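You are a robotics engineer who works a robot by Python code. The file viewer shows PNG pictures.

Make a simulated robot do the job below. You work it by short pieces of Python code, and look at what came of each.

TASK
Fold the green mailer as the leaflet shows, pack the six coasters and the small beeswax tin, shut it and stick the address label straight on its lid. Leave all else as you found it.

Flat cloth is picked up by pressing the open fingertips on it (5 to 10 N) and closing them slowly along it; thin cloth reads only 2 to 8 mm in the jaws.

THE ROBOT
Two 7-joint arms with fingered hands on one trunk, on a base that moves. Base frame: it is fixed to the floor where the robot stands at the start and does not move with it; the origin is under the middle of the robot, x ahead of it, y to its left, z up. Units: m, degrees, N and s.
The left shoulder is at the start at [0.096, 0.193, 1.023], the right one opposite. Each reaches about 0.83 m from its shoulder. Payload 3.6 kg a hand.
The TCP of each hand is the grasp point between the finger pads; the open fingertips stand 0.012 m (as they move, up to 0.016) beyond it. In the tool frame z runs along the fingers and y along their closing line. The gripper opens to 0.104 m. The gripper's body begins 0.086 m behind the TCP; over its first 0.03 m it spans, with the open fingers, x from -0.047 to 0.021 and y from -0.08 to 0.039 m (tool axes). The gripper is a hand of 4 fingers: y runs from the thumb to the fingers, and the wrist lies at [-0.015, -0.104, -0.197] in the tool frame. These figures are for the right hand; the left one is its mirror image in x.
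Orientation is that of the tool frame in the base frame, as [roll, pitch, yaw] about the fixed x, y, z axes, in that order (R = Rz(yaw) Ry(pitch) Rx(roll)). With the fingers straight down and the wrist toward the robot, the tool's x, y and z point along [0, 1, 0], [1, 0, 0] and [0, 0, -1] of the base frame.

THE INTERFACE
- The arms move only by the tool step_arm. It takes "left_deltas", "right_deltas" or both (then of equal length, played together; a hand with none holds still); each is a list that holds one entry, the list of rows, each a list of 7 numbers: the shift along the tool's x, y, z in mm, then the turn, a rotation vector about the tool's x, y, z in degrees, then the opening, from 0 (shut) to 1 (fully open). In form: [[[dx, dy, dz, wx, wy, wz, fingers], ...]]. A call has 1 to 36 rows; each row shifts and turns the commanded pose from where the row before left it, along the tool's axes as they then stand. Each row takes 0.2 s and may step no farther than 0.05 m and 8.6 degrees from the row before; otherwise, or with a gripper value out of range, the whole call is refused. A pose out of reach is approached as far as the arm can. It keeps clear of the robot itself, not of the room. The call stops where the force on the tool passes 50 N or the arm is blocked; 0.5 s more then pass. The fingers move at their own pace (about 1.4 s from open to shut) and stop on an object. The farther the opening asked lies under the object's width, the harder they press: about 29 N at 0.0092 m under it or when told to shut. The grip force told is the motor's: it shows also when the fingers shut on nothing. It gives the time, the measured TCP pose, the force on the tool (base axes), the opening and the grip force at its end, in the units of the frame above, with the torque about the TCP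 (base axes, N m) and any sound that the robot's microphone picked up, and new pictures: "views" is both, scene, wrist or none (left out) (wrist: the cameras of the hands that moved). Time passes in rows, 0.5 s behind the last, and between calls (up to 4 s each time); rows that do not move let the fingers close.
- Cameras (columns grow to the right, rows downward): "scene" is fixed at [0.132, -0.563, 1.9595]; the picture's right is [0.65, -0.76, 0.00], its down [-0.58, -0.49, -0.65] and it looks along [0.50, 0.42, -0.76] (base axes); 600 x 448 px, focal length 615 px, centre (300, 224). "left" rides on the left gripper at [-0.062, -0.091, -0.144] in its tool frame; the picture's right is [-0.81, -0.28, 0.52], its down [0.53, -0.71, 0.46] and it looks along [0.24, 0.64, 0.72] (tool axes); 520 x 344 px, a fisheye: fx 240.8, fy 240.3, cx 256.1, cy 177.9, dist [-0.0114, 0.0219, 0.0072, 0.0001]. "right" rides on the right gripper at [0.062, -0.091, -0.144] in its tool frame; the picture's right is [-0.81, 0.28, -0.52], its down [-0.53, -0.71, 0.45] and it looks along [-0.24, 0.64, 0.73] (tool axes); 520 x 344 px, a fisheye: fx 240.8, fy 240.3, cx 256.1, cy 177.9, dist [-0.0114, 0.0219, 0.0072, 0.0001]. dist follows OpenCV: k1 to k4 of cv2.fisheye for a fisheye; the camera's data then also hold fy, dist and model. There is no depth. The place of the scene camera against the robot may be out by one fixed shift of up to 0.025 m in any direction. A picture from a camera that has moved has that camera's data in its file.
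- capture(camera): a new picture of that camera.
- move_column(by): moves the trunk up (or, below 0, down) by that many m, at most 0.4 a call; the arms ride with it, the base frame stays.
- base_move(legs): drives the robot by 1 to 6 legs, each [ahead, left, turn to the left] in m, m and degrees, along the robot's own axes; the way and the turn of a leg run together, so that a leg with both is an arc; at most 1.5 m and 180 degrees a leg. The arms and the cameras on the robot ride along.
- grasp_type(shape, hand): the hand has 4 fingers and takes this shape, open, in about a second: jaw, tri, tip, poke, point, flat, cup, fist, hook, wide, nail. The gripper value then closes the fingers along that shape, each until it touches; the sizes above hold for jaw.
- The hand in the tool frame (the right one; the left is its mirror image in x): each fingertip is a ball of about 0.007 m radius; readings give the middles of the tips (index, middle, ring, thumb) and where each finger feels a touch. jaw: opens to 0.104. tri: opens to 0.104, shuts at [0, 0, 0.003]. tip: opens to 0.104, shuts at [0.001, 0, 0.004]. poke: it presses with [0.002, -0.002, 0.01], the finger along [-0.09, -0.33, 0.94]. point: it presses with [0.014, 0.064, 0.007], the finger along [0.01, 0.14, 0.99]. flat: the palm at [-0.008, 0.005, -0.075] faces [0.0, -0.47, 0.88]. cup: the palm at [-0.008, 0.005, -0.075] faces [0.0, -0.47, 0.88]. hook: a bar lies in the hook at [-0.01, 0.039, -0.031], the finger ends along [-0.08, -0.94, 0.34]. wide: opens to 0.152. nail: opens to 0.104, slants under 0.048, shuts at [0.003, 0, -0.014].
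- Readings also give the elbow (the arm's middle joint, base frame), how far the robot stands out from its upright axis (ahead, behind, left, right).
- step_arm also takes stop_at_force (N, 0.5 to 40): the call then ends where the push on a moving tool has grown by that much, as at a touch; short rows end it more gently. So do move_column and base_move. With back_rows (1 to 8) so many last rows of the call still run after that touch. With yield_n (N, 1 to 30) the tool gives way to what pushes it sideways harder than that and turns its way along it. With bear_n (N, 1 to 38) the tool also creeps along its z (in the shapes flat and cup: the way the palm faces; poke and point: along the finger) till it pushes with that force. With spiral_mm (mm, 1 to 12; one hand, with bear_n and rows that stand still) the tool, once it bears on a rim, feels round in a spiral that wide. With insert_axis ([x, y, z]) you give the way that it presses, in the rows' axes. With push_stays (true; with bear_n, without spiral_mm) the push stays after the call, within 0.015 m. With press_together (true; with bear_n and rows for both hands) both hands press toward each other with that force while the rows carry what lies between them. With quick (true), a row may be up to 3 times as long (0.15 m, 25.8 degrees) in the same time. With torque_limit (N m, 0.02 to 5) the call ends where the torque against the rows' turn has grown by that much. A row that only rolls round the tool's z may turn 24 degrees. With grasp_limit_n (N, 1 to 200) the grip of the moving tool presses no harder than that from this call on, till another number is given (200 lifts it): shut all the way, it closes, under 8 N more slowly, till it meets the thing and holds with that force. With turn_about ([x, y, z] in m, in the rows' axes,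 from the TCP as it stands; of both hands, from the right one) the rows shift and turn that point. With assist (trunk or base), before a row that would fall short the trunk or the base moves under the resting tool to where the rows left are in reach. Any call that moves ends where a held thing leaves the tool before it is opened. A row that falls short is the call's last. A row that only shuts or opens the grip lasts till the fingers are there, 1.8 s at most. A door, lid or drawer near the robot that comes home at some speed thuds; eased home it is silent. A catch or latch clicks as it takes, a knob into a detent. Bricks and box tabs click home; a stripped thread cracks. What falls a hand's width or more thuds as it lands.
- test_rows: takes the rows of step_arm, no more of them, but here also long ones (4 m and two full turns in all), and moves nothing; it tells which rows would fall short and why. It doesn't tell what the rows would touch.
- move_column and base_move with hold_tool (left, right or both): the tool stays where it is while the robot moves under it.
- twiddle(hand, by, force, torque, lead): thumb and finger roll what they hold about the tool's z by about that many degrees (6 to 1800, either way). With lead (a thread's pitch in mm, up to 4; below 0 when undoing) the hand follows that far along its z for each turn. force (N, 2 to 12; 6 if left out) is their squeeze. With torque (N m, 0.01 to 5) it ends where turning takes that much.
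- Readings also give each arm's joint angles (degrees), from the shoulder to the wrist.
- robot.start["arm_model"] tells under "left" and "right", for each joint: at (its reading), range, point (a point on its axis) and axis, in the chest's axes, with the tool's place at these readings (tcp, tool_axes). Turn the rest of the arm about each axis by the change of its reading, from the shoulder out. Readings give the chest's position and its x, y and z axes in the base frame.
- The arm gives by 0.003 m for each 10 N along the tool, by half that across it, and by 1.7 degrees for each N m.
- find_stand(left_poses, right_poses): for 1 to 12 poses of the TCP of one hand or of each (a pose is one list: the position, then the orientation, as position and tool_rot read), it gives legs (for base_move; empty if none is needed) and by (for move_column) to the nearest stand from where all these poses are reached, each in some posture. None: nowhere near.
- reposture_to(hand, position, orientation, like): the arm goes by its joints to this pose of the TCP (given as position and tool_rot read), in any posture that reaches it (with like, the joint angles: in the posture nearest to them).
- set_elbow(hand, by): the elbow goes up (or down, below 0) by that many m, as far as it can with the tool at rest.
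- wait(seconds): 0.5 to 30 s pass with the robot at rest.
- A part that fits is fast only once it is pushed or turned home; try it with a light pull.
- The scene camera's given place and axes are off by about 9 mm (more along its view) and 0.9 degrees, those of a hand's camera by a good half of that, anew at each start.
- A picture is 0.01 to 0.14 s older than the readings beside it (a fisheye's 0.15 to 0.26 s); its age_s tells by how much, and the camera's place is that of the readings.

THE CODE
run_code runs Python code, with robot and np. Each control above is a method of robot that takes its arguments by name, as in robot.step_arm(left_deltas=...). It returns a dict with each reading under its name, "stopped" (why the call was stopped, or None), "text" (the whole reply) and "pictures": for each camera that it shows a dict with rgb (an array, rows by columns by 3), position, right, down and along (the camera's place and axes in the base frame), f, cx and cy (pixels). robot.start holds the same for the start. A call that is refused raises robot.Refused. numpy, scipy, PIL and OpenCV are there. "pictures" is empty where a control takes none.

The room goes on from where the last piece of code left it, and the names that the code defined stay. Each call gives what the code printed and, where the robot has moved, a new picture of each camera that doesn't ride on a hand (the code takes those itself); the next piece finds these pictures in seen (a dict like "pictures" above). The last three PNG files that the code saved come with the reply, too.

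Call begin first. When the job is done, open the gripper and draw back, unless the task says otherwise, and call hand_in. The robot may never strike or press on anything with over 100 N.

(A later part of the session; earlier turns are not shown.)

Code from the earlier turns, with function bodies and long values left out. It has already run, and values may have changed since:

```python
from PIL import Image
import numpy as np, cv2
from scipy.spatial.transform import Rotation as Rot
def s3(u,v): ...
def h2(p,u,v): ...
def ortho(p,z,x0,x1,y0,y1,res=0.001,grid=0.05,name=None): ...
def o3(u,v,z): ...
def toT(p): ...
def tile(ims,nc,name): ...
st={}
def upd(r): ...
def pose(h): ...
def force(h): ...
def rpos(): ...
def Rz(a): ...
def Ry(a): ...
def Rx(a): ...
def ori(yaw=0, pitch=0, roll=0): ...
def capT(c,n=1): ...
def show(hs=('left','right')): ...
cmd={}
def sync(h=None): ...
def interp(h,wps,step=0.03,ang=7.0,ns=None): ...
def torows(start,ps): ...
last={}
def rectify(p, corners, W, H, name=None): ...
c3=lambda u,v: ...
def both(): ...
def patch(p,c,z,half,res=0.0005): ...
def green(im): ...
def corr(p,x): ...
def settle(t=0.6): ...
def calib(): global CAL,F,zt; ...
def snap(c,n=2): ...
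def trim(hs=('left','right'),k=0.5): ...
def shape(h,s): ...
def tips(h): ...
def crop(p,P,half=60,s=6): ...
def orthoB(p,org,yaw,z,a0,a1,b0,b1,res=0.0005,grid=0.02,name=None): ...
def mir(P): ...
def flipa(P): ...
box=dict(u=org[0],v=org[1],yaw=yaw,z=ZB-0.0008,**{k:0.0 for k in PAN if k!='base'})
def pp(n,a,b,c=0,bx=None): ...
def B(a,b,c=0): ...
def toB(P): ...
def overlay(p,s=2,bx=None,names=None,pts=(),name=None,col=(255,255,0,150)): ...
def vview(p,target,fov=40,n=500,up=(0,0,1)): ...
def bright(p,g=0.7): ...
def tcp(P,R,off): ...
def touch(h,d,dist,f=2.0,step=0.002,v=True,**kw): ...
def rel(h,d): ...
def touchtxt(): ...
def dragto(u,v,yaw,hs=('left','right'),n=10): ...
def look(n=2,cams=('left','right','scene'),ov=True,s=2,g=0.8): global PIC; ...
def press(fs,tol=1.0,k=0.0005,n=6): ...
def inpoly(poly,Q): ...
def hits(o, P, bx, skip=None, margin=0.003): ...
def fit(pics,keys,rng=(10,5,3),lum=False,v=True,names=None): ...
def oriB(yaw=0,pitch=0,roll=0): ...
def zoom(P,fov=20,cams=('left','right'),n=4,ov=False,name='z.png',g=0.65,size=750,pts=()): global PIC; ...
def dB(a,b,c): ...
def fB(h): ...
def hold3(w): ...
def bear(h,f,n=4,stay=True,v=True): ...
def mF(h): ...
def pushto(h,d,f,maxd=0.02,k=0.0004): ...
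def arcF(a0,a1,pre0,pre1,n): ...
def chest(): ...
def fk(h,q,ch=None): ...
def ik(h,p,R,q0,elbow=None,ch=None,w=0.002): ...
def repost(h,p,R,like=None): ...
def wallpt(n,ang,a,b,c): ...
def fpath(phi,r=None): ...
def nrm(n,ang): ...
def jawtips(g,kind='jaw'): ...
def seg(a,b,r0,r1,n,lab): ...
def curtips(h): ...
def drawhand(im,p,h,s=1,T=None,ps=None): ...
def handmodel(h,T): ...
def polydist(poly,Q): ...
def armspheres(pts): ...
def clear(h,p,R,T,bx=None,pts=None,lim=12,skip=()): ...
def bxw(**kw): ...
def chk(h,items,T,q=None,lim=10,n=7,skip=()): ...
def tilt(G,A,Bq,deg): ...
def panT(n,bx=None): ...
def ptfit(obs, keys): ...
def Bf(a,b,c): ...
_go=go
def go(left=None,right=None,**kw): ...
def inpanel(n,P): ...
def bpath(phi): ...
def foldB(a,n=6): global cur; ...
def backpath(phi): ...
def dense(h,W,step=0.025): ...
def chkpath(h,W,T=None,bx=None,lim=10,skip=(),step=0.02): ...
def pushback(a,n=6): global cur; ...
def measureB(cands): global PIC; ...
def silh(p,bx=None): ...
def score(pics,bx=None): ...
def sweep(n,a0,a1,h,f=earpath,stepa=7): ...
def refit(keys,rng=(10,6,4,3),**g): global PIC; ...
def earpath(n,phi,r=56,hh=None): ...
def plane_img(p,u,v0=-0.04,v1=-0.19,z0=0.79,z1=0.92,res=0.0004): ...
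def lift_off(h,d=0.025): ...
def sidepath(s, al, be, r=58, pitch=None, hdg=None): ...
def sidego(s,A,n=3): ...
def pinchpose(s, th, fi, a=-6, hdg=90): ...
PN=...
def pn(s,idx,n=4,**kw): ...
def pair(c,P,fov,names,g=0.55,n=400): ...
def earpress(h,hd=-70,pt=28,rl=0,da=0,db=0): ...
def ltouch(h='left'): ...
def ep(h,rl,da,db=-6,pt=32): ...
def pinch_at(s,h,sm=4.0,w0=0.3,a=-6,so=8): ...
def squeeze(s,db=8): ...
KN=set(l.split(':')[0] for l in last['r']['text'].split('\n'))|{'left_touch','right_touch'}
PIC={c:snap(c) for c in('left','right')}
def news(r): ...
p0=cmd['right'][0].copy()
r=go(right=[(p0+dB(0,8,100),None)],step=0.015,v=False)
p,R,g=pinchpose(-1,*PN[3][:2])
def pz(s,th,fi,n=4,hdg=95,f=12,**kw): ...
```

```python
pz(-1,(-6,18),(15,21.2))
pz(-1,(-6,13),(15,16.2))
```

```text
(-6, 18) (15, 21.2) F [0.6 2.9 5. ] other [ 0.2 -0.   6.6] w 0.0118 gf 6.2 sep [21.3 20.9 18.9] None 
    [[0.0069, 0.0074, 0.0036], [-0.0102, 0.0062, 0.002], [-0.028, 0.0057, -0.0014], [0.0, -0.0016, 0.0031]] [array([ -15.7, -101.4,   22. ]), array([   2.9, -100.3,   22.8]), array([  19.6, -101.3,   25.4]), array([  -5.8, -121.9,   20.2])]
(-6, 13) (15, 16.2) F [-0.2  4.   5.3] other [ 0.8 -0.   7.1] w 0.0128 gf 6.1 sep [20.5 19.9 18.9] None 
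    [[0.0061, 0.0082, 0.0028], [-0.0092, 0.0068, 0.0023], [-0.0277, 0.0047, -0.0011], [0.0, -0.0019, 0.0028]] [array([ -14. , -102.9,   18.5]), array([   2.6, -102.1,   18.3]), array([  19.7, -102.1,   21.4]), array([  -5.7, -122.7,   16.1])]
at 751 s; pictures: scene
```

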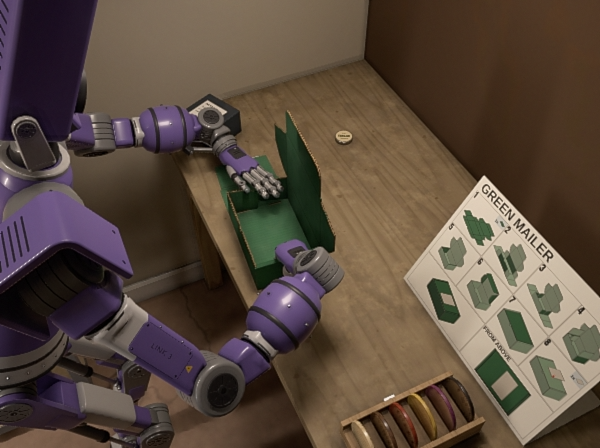

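```python
pz(-1,(-3.5,9),(17.3,12.6),f=20)
pz(-1,(-3.5,6),(17.3,9.6),f=20)
```

```text
(-3.5, 9) (17.3, 12.6) F [0.3 1.6 5.6] other [ 0.9 -0.1  9.3] w 0.0129 gf 5.8 sep [21.8 21.2 20.2] None 
    [[0.0055, 0.0089, 0.0017], [-0.0106, 0.0059, 0.0025], [-0.028, 0.0051, -0.0015], [0.0, -0.0027, 0.0031]] [array([ -13.4, -101.7,   14.3]), array([   3.2, -100.9,   14.1]), array([  20.4, -101. ,   17.1]), array([  -5.6, -122.9,   12.2])]
(-3.5, 6) (17.3, 9.6) F [-0.4  1.6  5.4] other [ 0.4 -0.3  6.1] w 0.0129 gf 5.9 sep [21.9 21.2 20.2] None 
    [[0.0056, 0.0075, 0.0018], [-0.0104, 0.0056, 0.0021], [-0.0271, 0.0052, -0.0011], [-0.0003, -0.0029, 0.004]] [array([ -13.1, -100.8,   12.7]), array([   3.5, -100. ,   12.5]), array([  20.7, -100.1,   15.5]), array([  -5.3, -122. ,   10.6])]
at 755 s; pictures: scene
```

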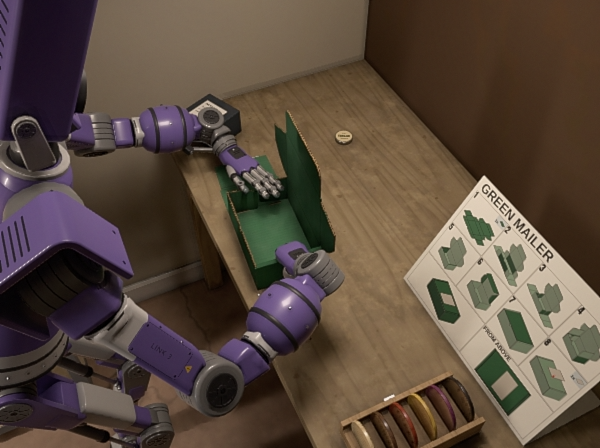

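```python
p0,R0=cmd['right'][0].copy(),cmd['right'][1].copy()
print(toB(p0))
def rollto(rl,dz=0,f=25):
    R=R0@Rot.from_rotvec([0,np.radians(rl),0]).as_matrix()
    r=go(right=[(p0+dB(0,0,dz),R,None,3),(None,None,None,3)],ang=2,v=False,stop_at_force=f);news(r)
    h='right';T=np.array(st[h+'_fingertips'])*1000
    print(rl,'F',mF(h).round(1),'T',st['right_ft_torque'],'other',mF('left').round(1),'sep',(T[:3,1]-T[3,1]).round(1),r['stopped'],'\n   ',r.get(h+'_touch'),[toB(t).round(1) for t in tips(h)])
Rt=R0@Rot.from_rotvec([0,np.radians(10),0]).as_matrix();print(toB(p0+Rt@np.array([0,0,-0.1]))-toB(p0+R0@np.array([0,0,-0.1])))
sgn=1 if (toB(p0+Rt@np.array([0,0,-0.1]))-toB(p0+R0@np.array([0,0,-0.1])))[0]<0 else -1
for rl in (8,14,19):
    rollto(sgn*rl,1)
    if mF('right')[2]>12: break
```

```text
[  -5.9554 -114.1097   10.7561]
[17.2762  1.7715 -1.497 ]
-8 F [-0.9  1.5  2.6] T [0.03, 0.13, 0.0] other [-0.6  0.1  6.6] sep [21.9 21.2 20.2] None 
    [[0.0067, 0.0071, 0.0009], [-0.0114, 0.0053, 0.0018], [-0.0283, 0.0064, -0.0007], [0.0004, -0.0028, 0.0037]] [array([ -12.6, -100.5,   11.6]), array([   3.9, -100.1,   13.6]), array([  20.5, -100.6,   18.9]), array([  -5. , -121.9,   10.1])]
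-14 F [1.2 3.5 5.1] T [0.08, 0.51, -0.03] other [-0.4 -0.3  8.2] sep [22.2 21.5 20.5] None 
    [[0.0055, 0.0069, 0.0022], [-0.0114, 0.0064, 0.002], [-0.0283, 0.0059, -0.0012], [0.0, -0.0043, 0.0037]] [array([ -11.9, -100.1,   11.9]), array([   4.3, -100.1,   15.2]), array([  20.4, -100.9,   21.9]), array([  -5.6, -121.9,   10.1])]
-19 F [2.3 3.6 9.9] T [0.24, 0.78, -0.06] other [-0.2 -0.2  6.7] sep [22.1 21.9 21. ] None 
    [[0.0067, 0.0059, 0.002], [-0.0107, 0.0056, 0.002], [-0.0263, 0.0056, -0.0003], [0.0, -0.0037, 0.0023]] [array([ -10.8, -101.2,   12.4]), array([   4.4, -101.1,   17.1]), array([  19.2, -102.1,   24.3]), array([  -5.5, -123.2,   11.7])]
at 760 s; pictures: scene
```

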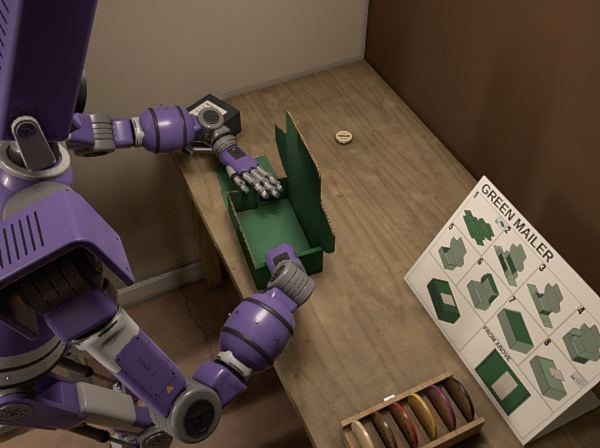

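```python
r=go(right=[(None,None,0.0,2),(None,None,None,3)],v=False,grasp_limit_n=14);news(r)
T=np.array(st['right_fingertips'])*1000;print(mF('right'),(T[:3,1]-T[3,1]).round(1),st['right_finger_force'])
for rl,dz in ((22,-1),(24,-3),(26,-5)):
    rollto(sgn*rl,dz,f=30)
    if mF('right')[2]>27: break
```

```text
[2.5931 3.5316 9.64  ] [20.4 19.8 20.5] 14.0
-22 F [ 4.1  2.2 15. ] T [0.51, 1.43, -0.1] other [ 0.3 -0.4 10.6] sep [20.4 20.2 19.3] None 
    [[0.0059, 0.0063, 0.0021], [-0.0114, 0.0064, 0.0023], [-0.027, 0.0062, -0.0003], [0.0007, -0.0036, 0.0031]] [array([ -10.8, -102. ,   11.9]), array([   6.1, -102.2,   18.3]), array([  19.6, -103.6,   26.8]), array([  -5. , -122.3,   11.8])]
-24 F [ 6.5  1.3 19.5] T [0.68, 1.77, -0.13] other [-0.6  0.2  7.7] sep [18.2 20.4 20.4] None 
    [[0.0058, 0.0054, 0.0016], [-0.0112, 0.0061, 0.0014], [-0.0283, 0.0057, 0.0001], [0.0024, -0.0035, 0.0028]] [array([ -11.2, -105.4,   13.4]), array([   5.3, -103.1,   19.4]), array([  20. , -103.6,   27.7]), array([  -6.2, -123.4,   12.4])]
-26 F [ 8.5  2.4 25.1] T [0.85, 2.07, -0.14] other [-0.3 -0.2  7.8] sep [18.2 20.4 20.4] None 
    [[0.0059, 0.0052, 0.0021], [-0.0114, 0.0063, 0.0029], [-0.0278, 0.006, 0.0007], [0.0022, -0.0042, 0.0029]] [array([  -9. , -104.4,   15.4]), array([   7.4, -102.3,   21.8]), array([  21.9, -102.8,   30.5]), array([  -4.1, -122.5,   14.5])]
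at 766 s; pictures: scene
```

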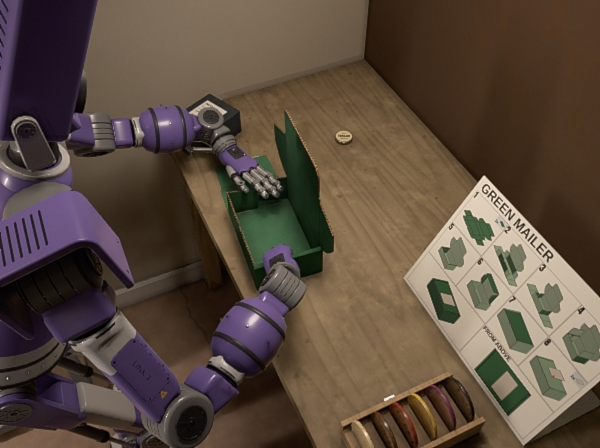

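```python
settle();PIC={c:snap(c,3) for c in('left','right','scene')}
overlay(bright(PIC['right'],0.7),2,names=[],name='right.png');
overlay(vview(bright(PIC['scene'],0.7),B(0,-90,60),14,400),2,names=[],name='scene.png');
overlay(vview(bright(PIC['left'],0.6),B(-20,-115,80),25,400),2,names=[],name='left.png');
print(last['r']['text'])
```

```text
time: 765.9
left_position: [0.841, 0.2296, 0.8077]
left_tool_rot: [147.6, 8.8, -6.7]
left_wrist_force: [-0.1, -0.7, 8.1]
left_mean force: [-0.4, -0.01, 7.83]
left_ft_torque: [-0.14, 0.02, 0.03]
left_gripper_width: 0.0958
left_finger_force: 0.0
left_shape: flat
left_fingertips: [[-0.0121, 0.0958, -0.0252], [0.0107, 0.1054, -0.0198], [0.0338, 0.097, -0.024], [-0.0362, 0.0569, -0.0486]]
left_touch: [-, -, [0.0344, 0.0673, -0.0482], [-0.0341, 0.0437, -0.0485]]
left_joint angles: [41.9, 37.9, -21.2, 67.0, -65.4, 71.5, 93.4]
left_elbow: [0.6365, 0.5216, 0.9949]
right_position: [0.7266, 0.0004, 0.8194]
right_tool_rot: [169.4, 22.4, 150.3]
right_wrist_force: [8.1, -2.6, 24.0]
right_mean force: [8.6, -2.06, 25.1]
right_ft_torque: [0.85, 2.07, -0.14]
right_gripper_width: 0.0102
right_finger_force: 14.2
right_shape: jaw
right_fingertips: [[0.0059, 0.0089, 0.0025], [-0.0117, 0.0111, 0.0032], [-0.0284, 0.0111, 0.0007], [0.0016, -0.0093, 0.0019]]
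right_touch: [[0.0059, 0.0052, 0.0021], [-0.0114, 0.0063, 0.0029], [-0.0278, 0.006, 0.0007], [0.0022, -0.0042, 0.0029]]
right_joint angles: [35.8, 29.6, -28.8, 104.1, 63.2, -57.5, -68.9]
right_elbow: [0.3239, -0.1157, 0.9636]
right joints allow a turn about the tool's z of: [60.0, -230.0]
trunk travel left (down, up): [-0.453, 0.083]
robot x, y, heading: [0.3294, 0.2434, -24.5]
stands out: [0.542, 0.26, 0.467, 0.41]
chest position: [0.3647, 0.2311, 1.2326]
chest axes: [[0.8401, -0.381, -0.386], [0.413, 0.9107, -0.0001], [0.3516, -0.1593, 0.9225]]
at 767 s; pictures: scene, right.png, scene.png, left.png
```

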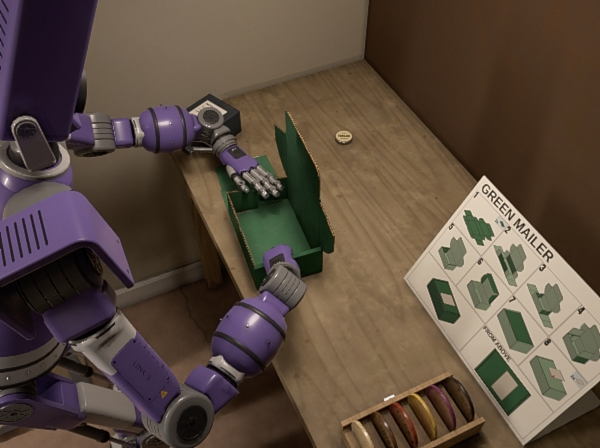

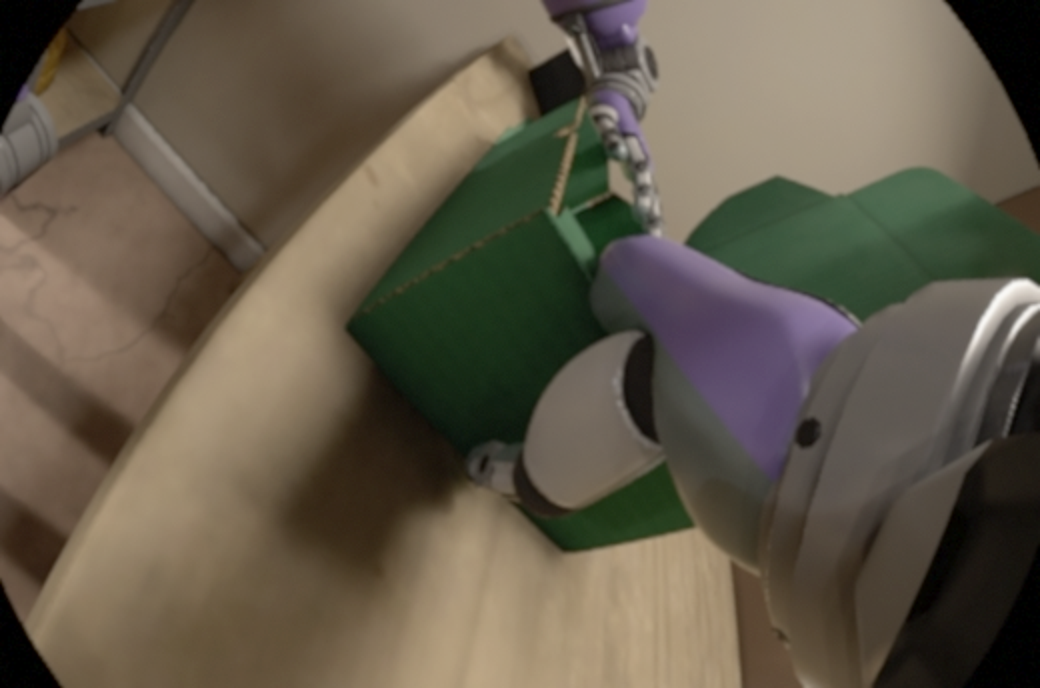

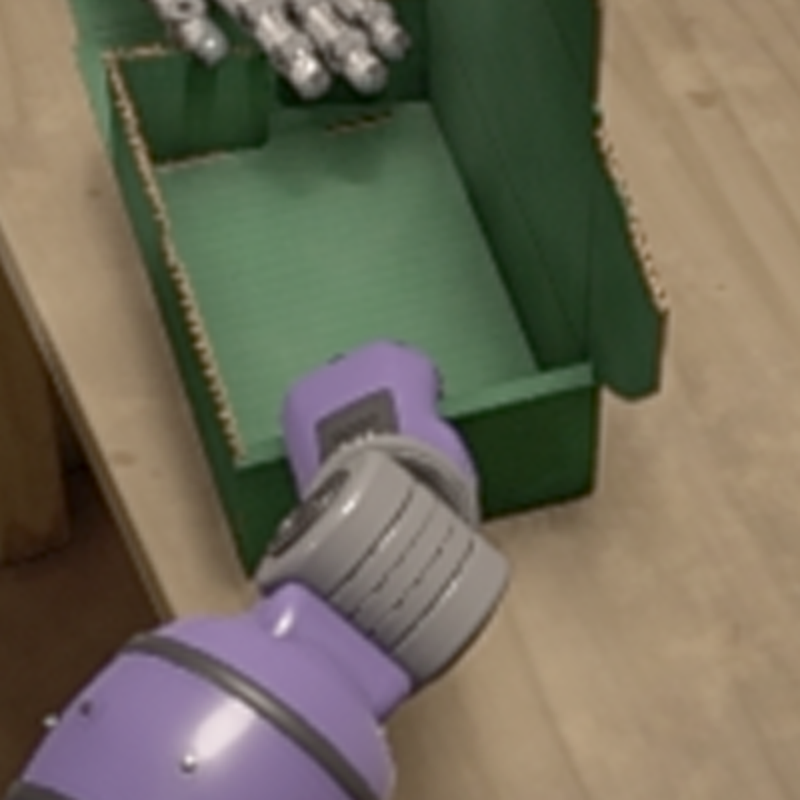

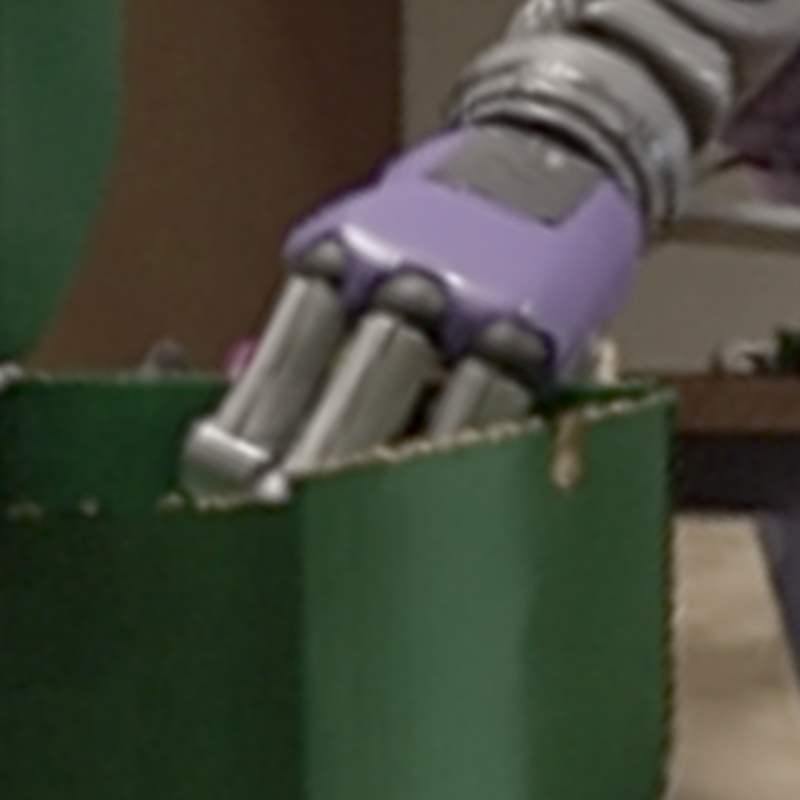

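```python
PR=snap('right',8);PIC={'right':PR};box.update(tR=90,iR=90,sR=90)
print(toB(PR['position']))
pair('right',B(-72,-117,80),18,['sR','tR','iR','F'],g=0.6).save('a.png')
```

```text
[-108.5682 -233.6986  116.8085]
at 767 s; pictures: a.png
```

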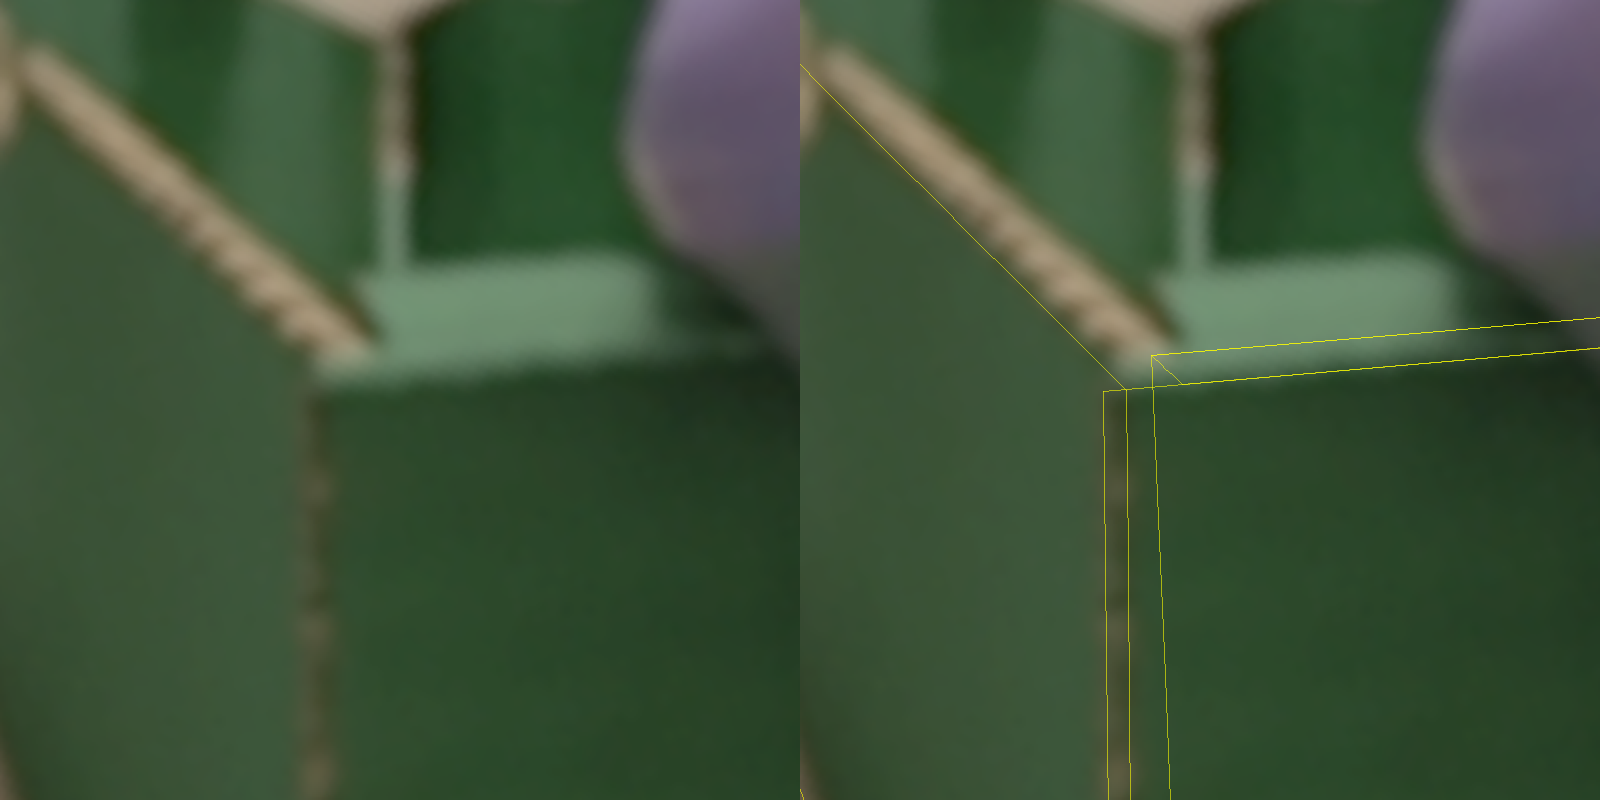

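```python
r=go(right=[(None,None,0.0,2),(None,None,None,3)],v=False,grasp_limit_n=3);news(r)
T=np.array(st['right_fingertips'])*1000;print(mF('right'),(T[:3,1]-T[3,1]).round(1),st['right_finger_force'])
for rl,dz in ((26,-8),(26,-11),(26,-14)):
    rollto(sgn*rl,dz,f=30)
    if mF('right')[2]>35: break
PR=snap('right',6);PIC={'right':PR}
pair('right',B(-72,-117,80),18,['sR','tR','iR','F'],g=0.6).save('a.png')
```

```text
[ 8.807   2.3297 24.14  ] [22.4 23.7 23. ] 3.1
!! resync right
-26 F [ 8.1  3.2 31.3] T [0.79, 1.8, -0.17] other [-0.4  0.5  5. ] sep [22.7 24.  23.3] None 
    [[0.0061, 0.0052, 0.0021], None, [-0.0273, 0.0061, -0.0014], [0.0005, -0.0058, 0.0045]] [array([  -7.6, -100.4,   15.3]), array([  7.2, -99.5,  22.9]), array([  22.3, -100.8,   31.6]), array([  -2.8, -123.1,   14.6])]
NEWS ['stops so far: 1, the hardest at 52 N', 'stopped in row 3 (right hand): the force on the tool passed its limit at 52 N (the readings are from after the stop); the commanded pose is now the measured one']
-26 F [ 8.1  3.2 31.3] T [0.15, 0.45, -0.03] other [-0.4  0.5  5. ] sep [21.6 23.4 22.3] stopped in row 3 (right hand): the force on the tool passed its limit at 52 N (the readings are from after the stop); the commanded pose is now the measured one 
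    [None, None, [-0.0282, 0.0059, -0.0004], [0.0007, -0.0052, 0.0045]] [array([  -7.1, -102.2,   14.5]), array([   7.9, -100.8,   21.8]), array([  23.7, -102.4,   29.2]), array([  -0.8, -123.7,   13.6])]
NEWS ['stops so far: 1, the hardest at 52 N', "stopped in row 4 (right hand): the force on the tool changed by as much as was asked; the commanded pose now lies on the row's line, as far along as the tool got"]
-26 F [ 8.1  3.2 31.3] T [0.16, 0.41, -0.03] other [-0.4  0.5  5. ] sep [23.5 25.3 24.2] stopped in row 4 (right hand): the force on the tool changed by as much as was asked; the commanded pose now lies on the row's line, as far along as the tool got 
    [None, None, [-0.0279, 0.006, -0.0008], [0.0003, -0.0053, 0.0039]] [array([  -6.6, -100.6,   16.8]), array([  8.2, -99.2,  24.4]), array([  23.8, -100.7,   32.1]), array([  -0.1, -123.8,   15.2])]
at 772 s; hardest force stop 52 N; pictures: scene, a.png
```

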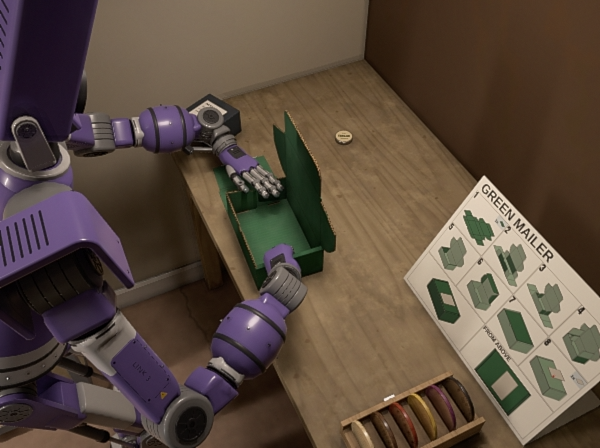

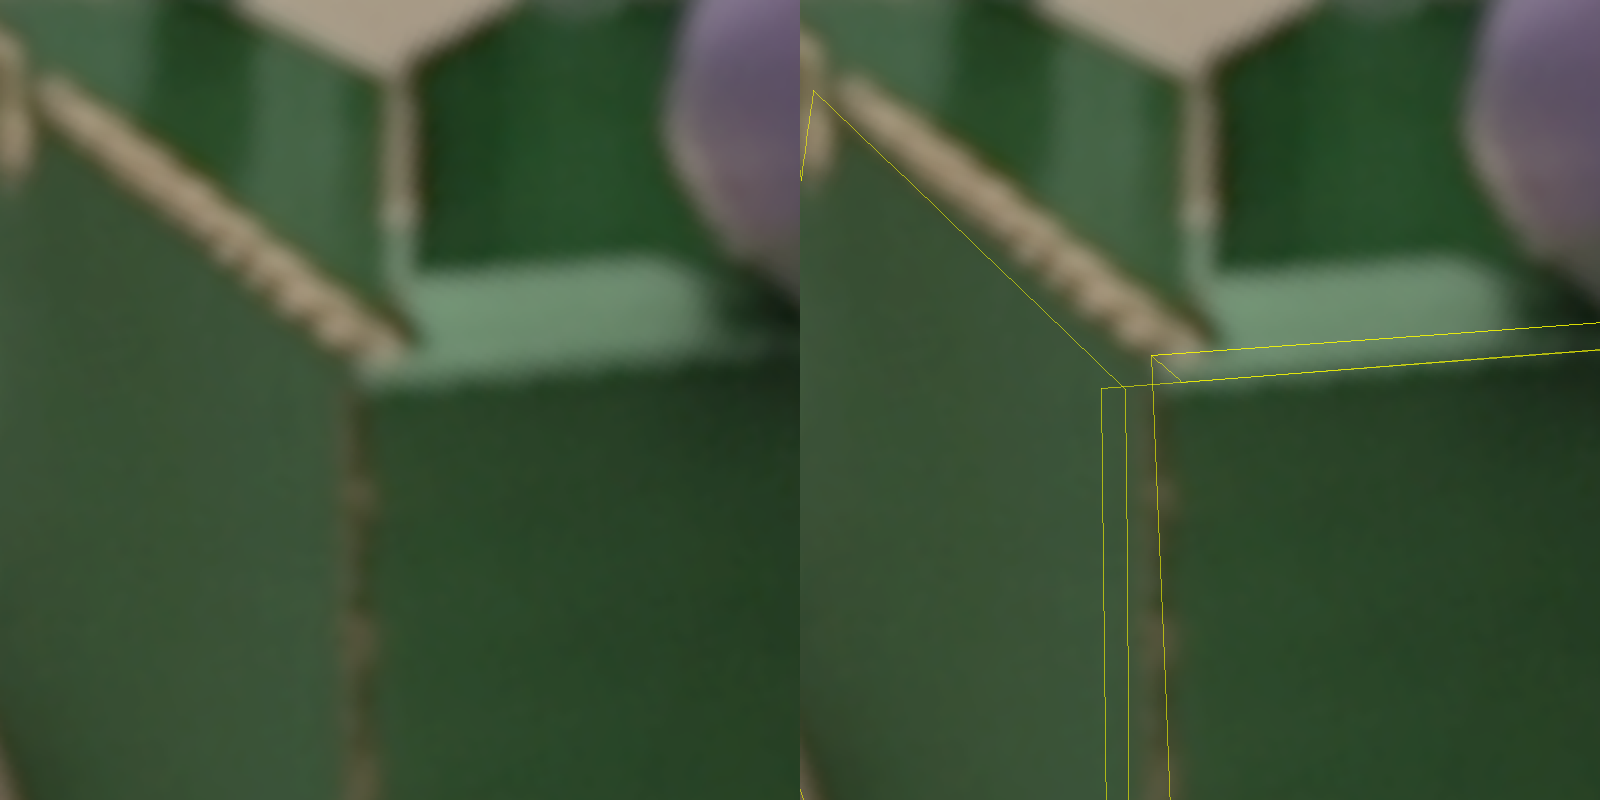

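```python
def nudge(h,d,R=None,g=None,n=2,**kw):
    r=_go(**{h:[(cmd[h][0]+dB(*d),R,g,n),(None,None,None,3)]},v=False,**kw);last['r']=r;news(r);return r
KN|={'stops so far'}
def rep(h='right'):
    r=last['r'];T=np.array(st[h+'_fingertips'])*1000
    print('F',(mF(h) if h+'_mean force' in r else fB(h)).round(1),'other',fB('left' if h=='right' else 'right').round(1),'gf',st[h+'_finger_force'],'sep',(T[:3,1]-T[3,1]).round(1),'thumb',toB(tips(h)[3]).round(1),r['stopped'])
def band(P=None):
    p=snap('right',4);v=vview(p,B(-64,-117,82) if P is None else P,12,240);g=v['rgb'][:,110:130].astype(float).mean((1,2))
    return v,g
sync('right');V=[]
nudge('right',(0,0,0),g=0.0,grasp_limit_n=6);rep();V.append(band())
for i in range(7):
    nudge('right',(0,0,-2));rep()
    f=mF('right')[2]
    if f>18 and len(V)==1: V.append(band())
    if f>33: break
V.append(band())
tile_=np.hstack([bright(v,0.6)['rgb'] for v,g in V]);Image.fromarray(tile_).resize((tile_.shape[1]*2,480),Image.BICUBIC).save('a.png')
for v,g in V: print(g[70:160:4].round())
```

```text
F [ 0.8 -0.6  6.4] other [0.6 0.9 0.8] gf 5.5 sep [20.8 22.2 23.8] thumb [  -0.4 -122.9   14.4] None
F [-1.3 -2.3 10.3] other [-0.1 -0.3  0.6] gf 5.7 sep [20.8 22.1 21.2] thumb [  -0.2 -122.7   14.1] None
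F [ 0.8 -1.3 12.4] other [-0.3 -0.7  0.1] gf 5.8 sep [20.8 22.1 21.2] thumb [  -0.5 -122.7   13.8] None
F [-0.1 -3.9 16.6] other [-0.1  1.   1. ] gf 5.4 sep [20.5 21.8 22.6] thumb [   0.8 -123.7   14.5] None
F [-0.5 -4.2 20.6] other [ 0.7 -0.1  0.7] gf 6.0 sep [20.5 21.8 22.6] thumb [   0.7 -123.5   14.2] None
F [-1.4 -1.7 24.6] other [ 0.4 -0.3  0.6] gf 6.5 sep [20.5 21.8 22.7] thumb [   0.7 -123.7   14. ] None
F [-1.8 -2.2 26.7] other [-0.1  0.   0.6] gf 5.9 sep [20.5 21.8 22.7] thumb [   0.7 -122.6   11.9] None
F [-1.6 -1.2 32.3] other [ 0.4  1.1 -0.1] gf 5.9 sep [20.5 22.6 23.7] thumb [   0.6 -122.8   11.4] None
[22. 31. 49. 67. 76. 78. 77. 76. 75. 74. 73. 68. 58. 46. 33. 22. 17. 17. 18. 17. 18. 18. 19.]
[21. 21. 20. 22. 34. 53. 69. 78. 79. 78. 76. 75. 74. 72. 65. 54. 42. 29. 20. 17. 17. 17. 17.]
[19. 21. 30. 48. 65. 74. 76. 76. 74. 73. 72. 71. 65. 55. 42. 29. 20. 16. 16. 16. 17. 17. 18.]
at 783 s; pictures: scene, a.png
```

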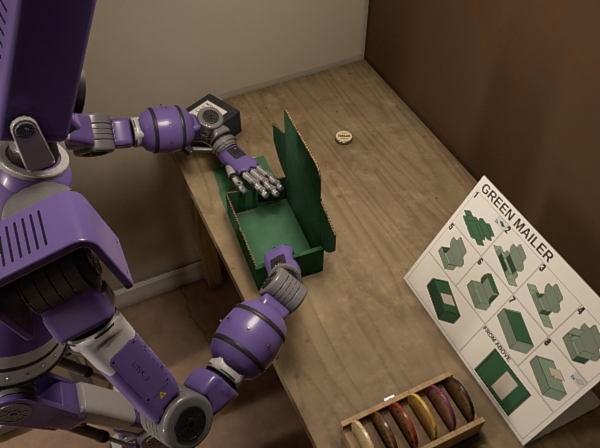

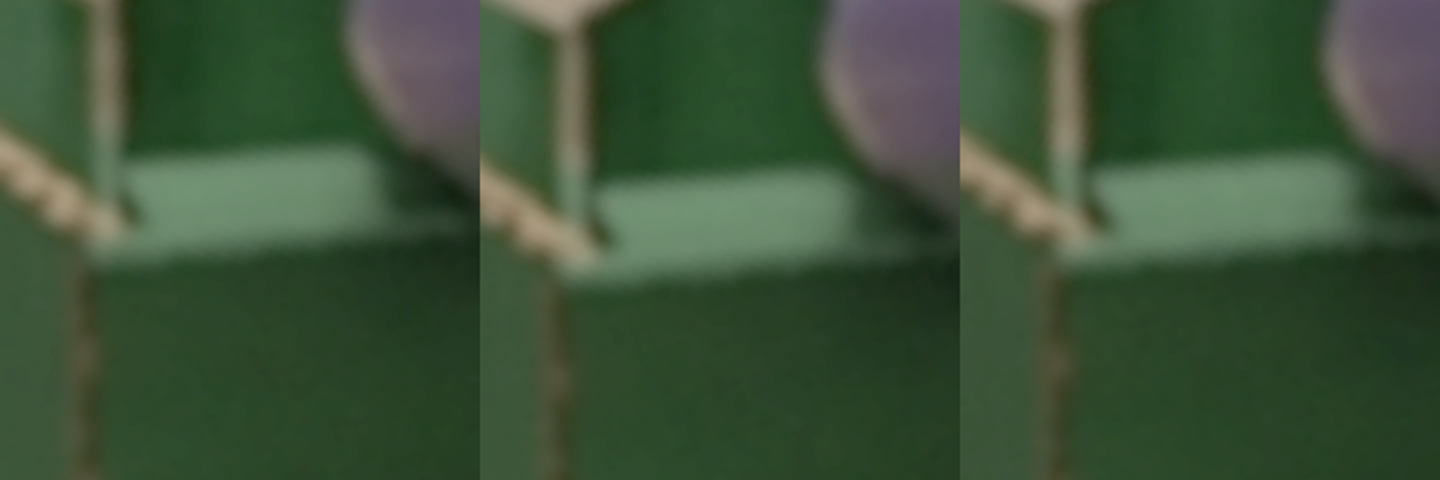

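```python
nudge('right',(0,0,4));rep()
nudge('right',(0,0,0),g=0.0,grasp_limit_n=200,n=4);rep();V=[band()]
nudge('right',(0,0,-3));rep()
nudge('right',(0,0,-3));rep();V.append(band())
for v,g in V: print(g[70:160:4].round())
settle();PIC={c:snap(c,3) for c in('left','right','scene')}
overlay(bright(PIC['right'],0.7),2,names=[],name='right.png');
overlay(vview(bright(PIC['scene'],0.7),B(0,0,60),20,400),2,names=[],name='scene.png');
```

```text
F [-1.  -0.4 22.8] other [0.6 0.5 0.3] gf 5.7 sep [20.5 22.6 23.3] thumb [   0.7 -122.9   11.9] None
F [-1.2 -0.8 22.6] other [ 0.3  0.1 -0.1] gf 29.2 sep [18.3 19.3 21.3] thumb [   1.8 -121.3   14. ] None
F [-2.7 -3.6 29.2] other [-0.2  0.5 -0.1] gf 29.1 sep [18.3 19.3 21.3] thumb [   1.7 -121.    13.8] None
F [-4.3 -2.1 35. ] other [1.2 0.1 0.7] gf 28.6 sep [18.3 19.3 21.3] thumb [   1.9 -121.1   13.6] None
[21. 21. 20. 20. 27. 42. 61. 74. 78. 78. 77. 75. 74. 73. 70. 63. 51. 37. 24. 18. 16. 16. 17.]
[21. 20. 20. 21. 30. 49. 67. 77. 80. 79. 78. 76. 75. 73. 69. 59. 46. 33. 22. 17. 17. 17. 18.]
at 789 s; pictures: scene, right.png, scene.png
```

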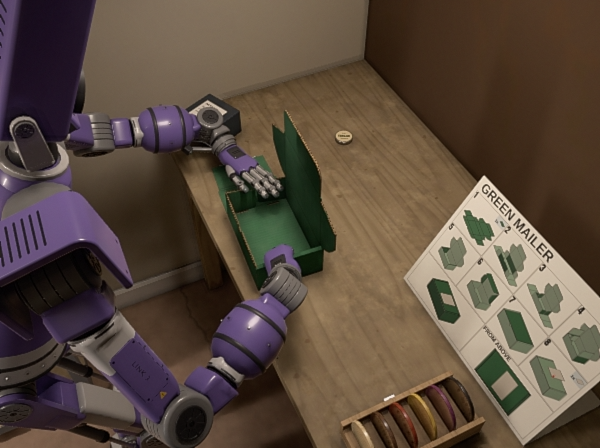

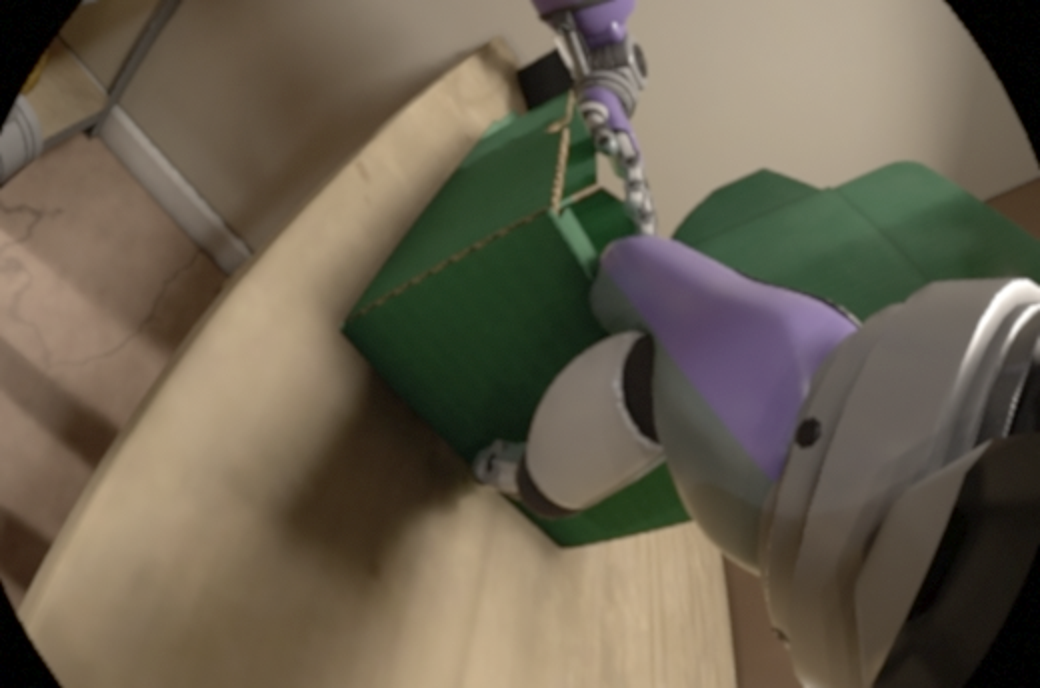

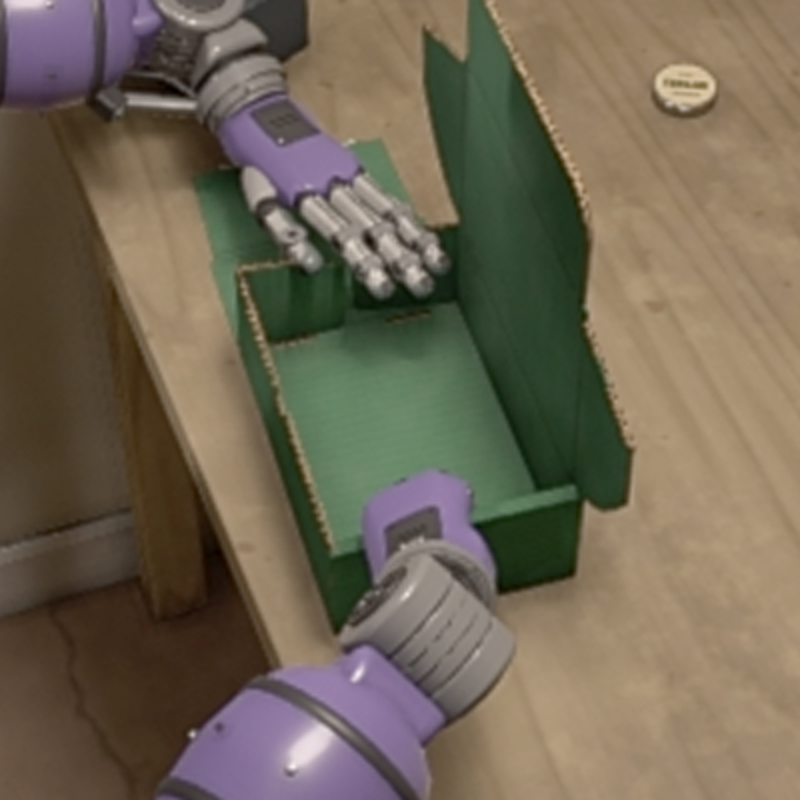

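```python
nudge('right',(0,0,0),g=0.0,grasp_limit_n=4,n=3);rep()
nudge('right',(0,0,-2));rep()
V=[band()]
nudge('right',(0,4,0),g=0.2,grasp_limit_n=200,n=4);rep();print(last['r'].get('right_touch'));V.append(band())
for v,g in V: print(g[70:160:4].round())
for i in range(4):
    nudge('right',(0,0,5));rep();print(last['r'].get('right_touch'))
```

```text
F [-2.8 -1.9 34.5] other [0.1 1.1 0. ] gf 3.6 sep [21.2 21.8 23.3] thumb [   0.8 -123.1   12.5] None
F [-2.8 -3.8 38.3] other [ 0.2 -0.1 -0.1] gf 4.0 sep [21.2 24.2 23.3] thumb [   0.9 -122.8   12.4] None
NEWS ['heard: click, click']
F [-1.4 -6.2 34.2] other [-0.1  0.8 -0.2] gf 0.1 sep [35.6 35.6 36. ] thumb [   0.5 -124.4    6.4] None
[None, None, None, [0.0028, -0.0213, 0.0124]]
[21. 20. 19. 19. 24. 40. 58. 71. 75. 75. 73. 72. 71. 70. 66. 57. 44. 30. 19. 15. 15. 15. 16.]
[22. 22. 22. 22. 21. 21. 26. 44. 67. 82. 84. 76. 61. 45. 29. 19. 16. 16. 17. 17. 17. 17. 17.]
F [-0.4 -4.5 25.3] other [0.3 0.1 0.5] gf 0.0 sep [35.6 35.6 36. ] thumb [   0.5 -124.8    6.9] None
[None, None, None, [0.0036, -0.0208, 0.0116]]
F [ 0.6 -4.5 16.3] other [ 0.4 -0.   1.1] gf 0.0 sep [35.6 35.6 36. ] thumb [   2.2 -126.5   11.5] None
None
F [ 0.9 -2.7  8.3] other [-1.1  0.4  1.8] gf 0.0 sep [35.6 35.6 36. ] thumb [   1.7 -125.1   10. ] None
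None
F [-0.2  0.3  0. ] other [ 0.7 -0.4  0.9] gf 0.0 sep [35.6 35.6 36. ] thumb [   1.5 -124.6   14.4] None
None
at 800 s; pictures: scene
```

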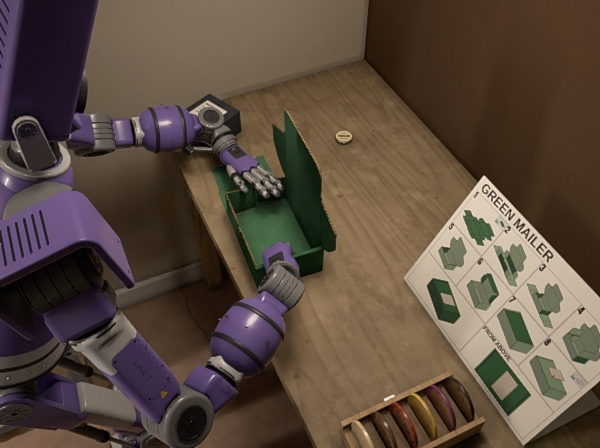

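```python
sync('right');sync('left')
p,R=cmd['right']
go(right=[(p+dB(0,1,8),None,0.28,2),(p+dB(-3,1,25),oriB(92,6,-10),0.28),(p+dB(-5,1,105),oriB(90,3,0),0.28)],step=0.012,v=False,stop_at_force=8);news(last['r']);print(last['r']['stopped'])
go(left=[(cmd['left'][0]+dB(0,0,30),None),(cmd['left'][0]+dB(-20,-10,75),oriB(-70,20,0))],step=0.015,v=False)
refit(['u','v','yaw','B','sR','eBL','eFL'],rng=(8,6,4,3),tR=90,iR=90,sR=90,F=88,B=88,eBL=80)
overlay(bright(PIC['right'],0.7),2,name='right.png');overlay(bright(PIC['left'],0.7),2,name='left.png');
overlay(vview(bright(PIC['scene'],0.7),B(0,0,60),24,500),2,names=[],name='scene.png');
```

```text
None
fit {'u': 0.6733, 'v': 0.419, 'yaw': -4.0, 'B': 90.7, 'sR': 90.5, 'eBL': 81.5, 'eFL': 90.7} n 272 med 0.55 {'B': 9, 'sR': 19, 'eBL': 19, 'eFL': 16}
at 807 s; pictures: scene, right.png, left.png, scene.png
```

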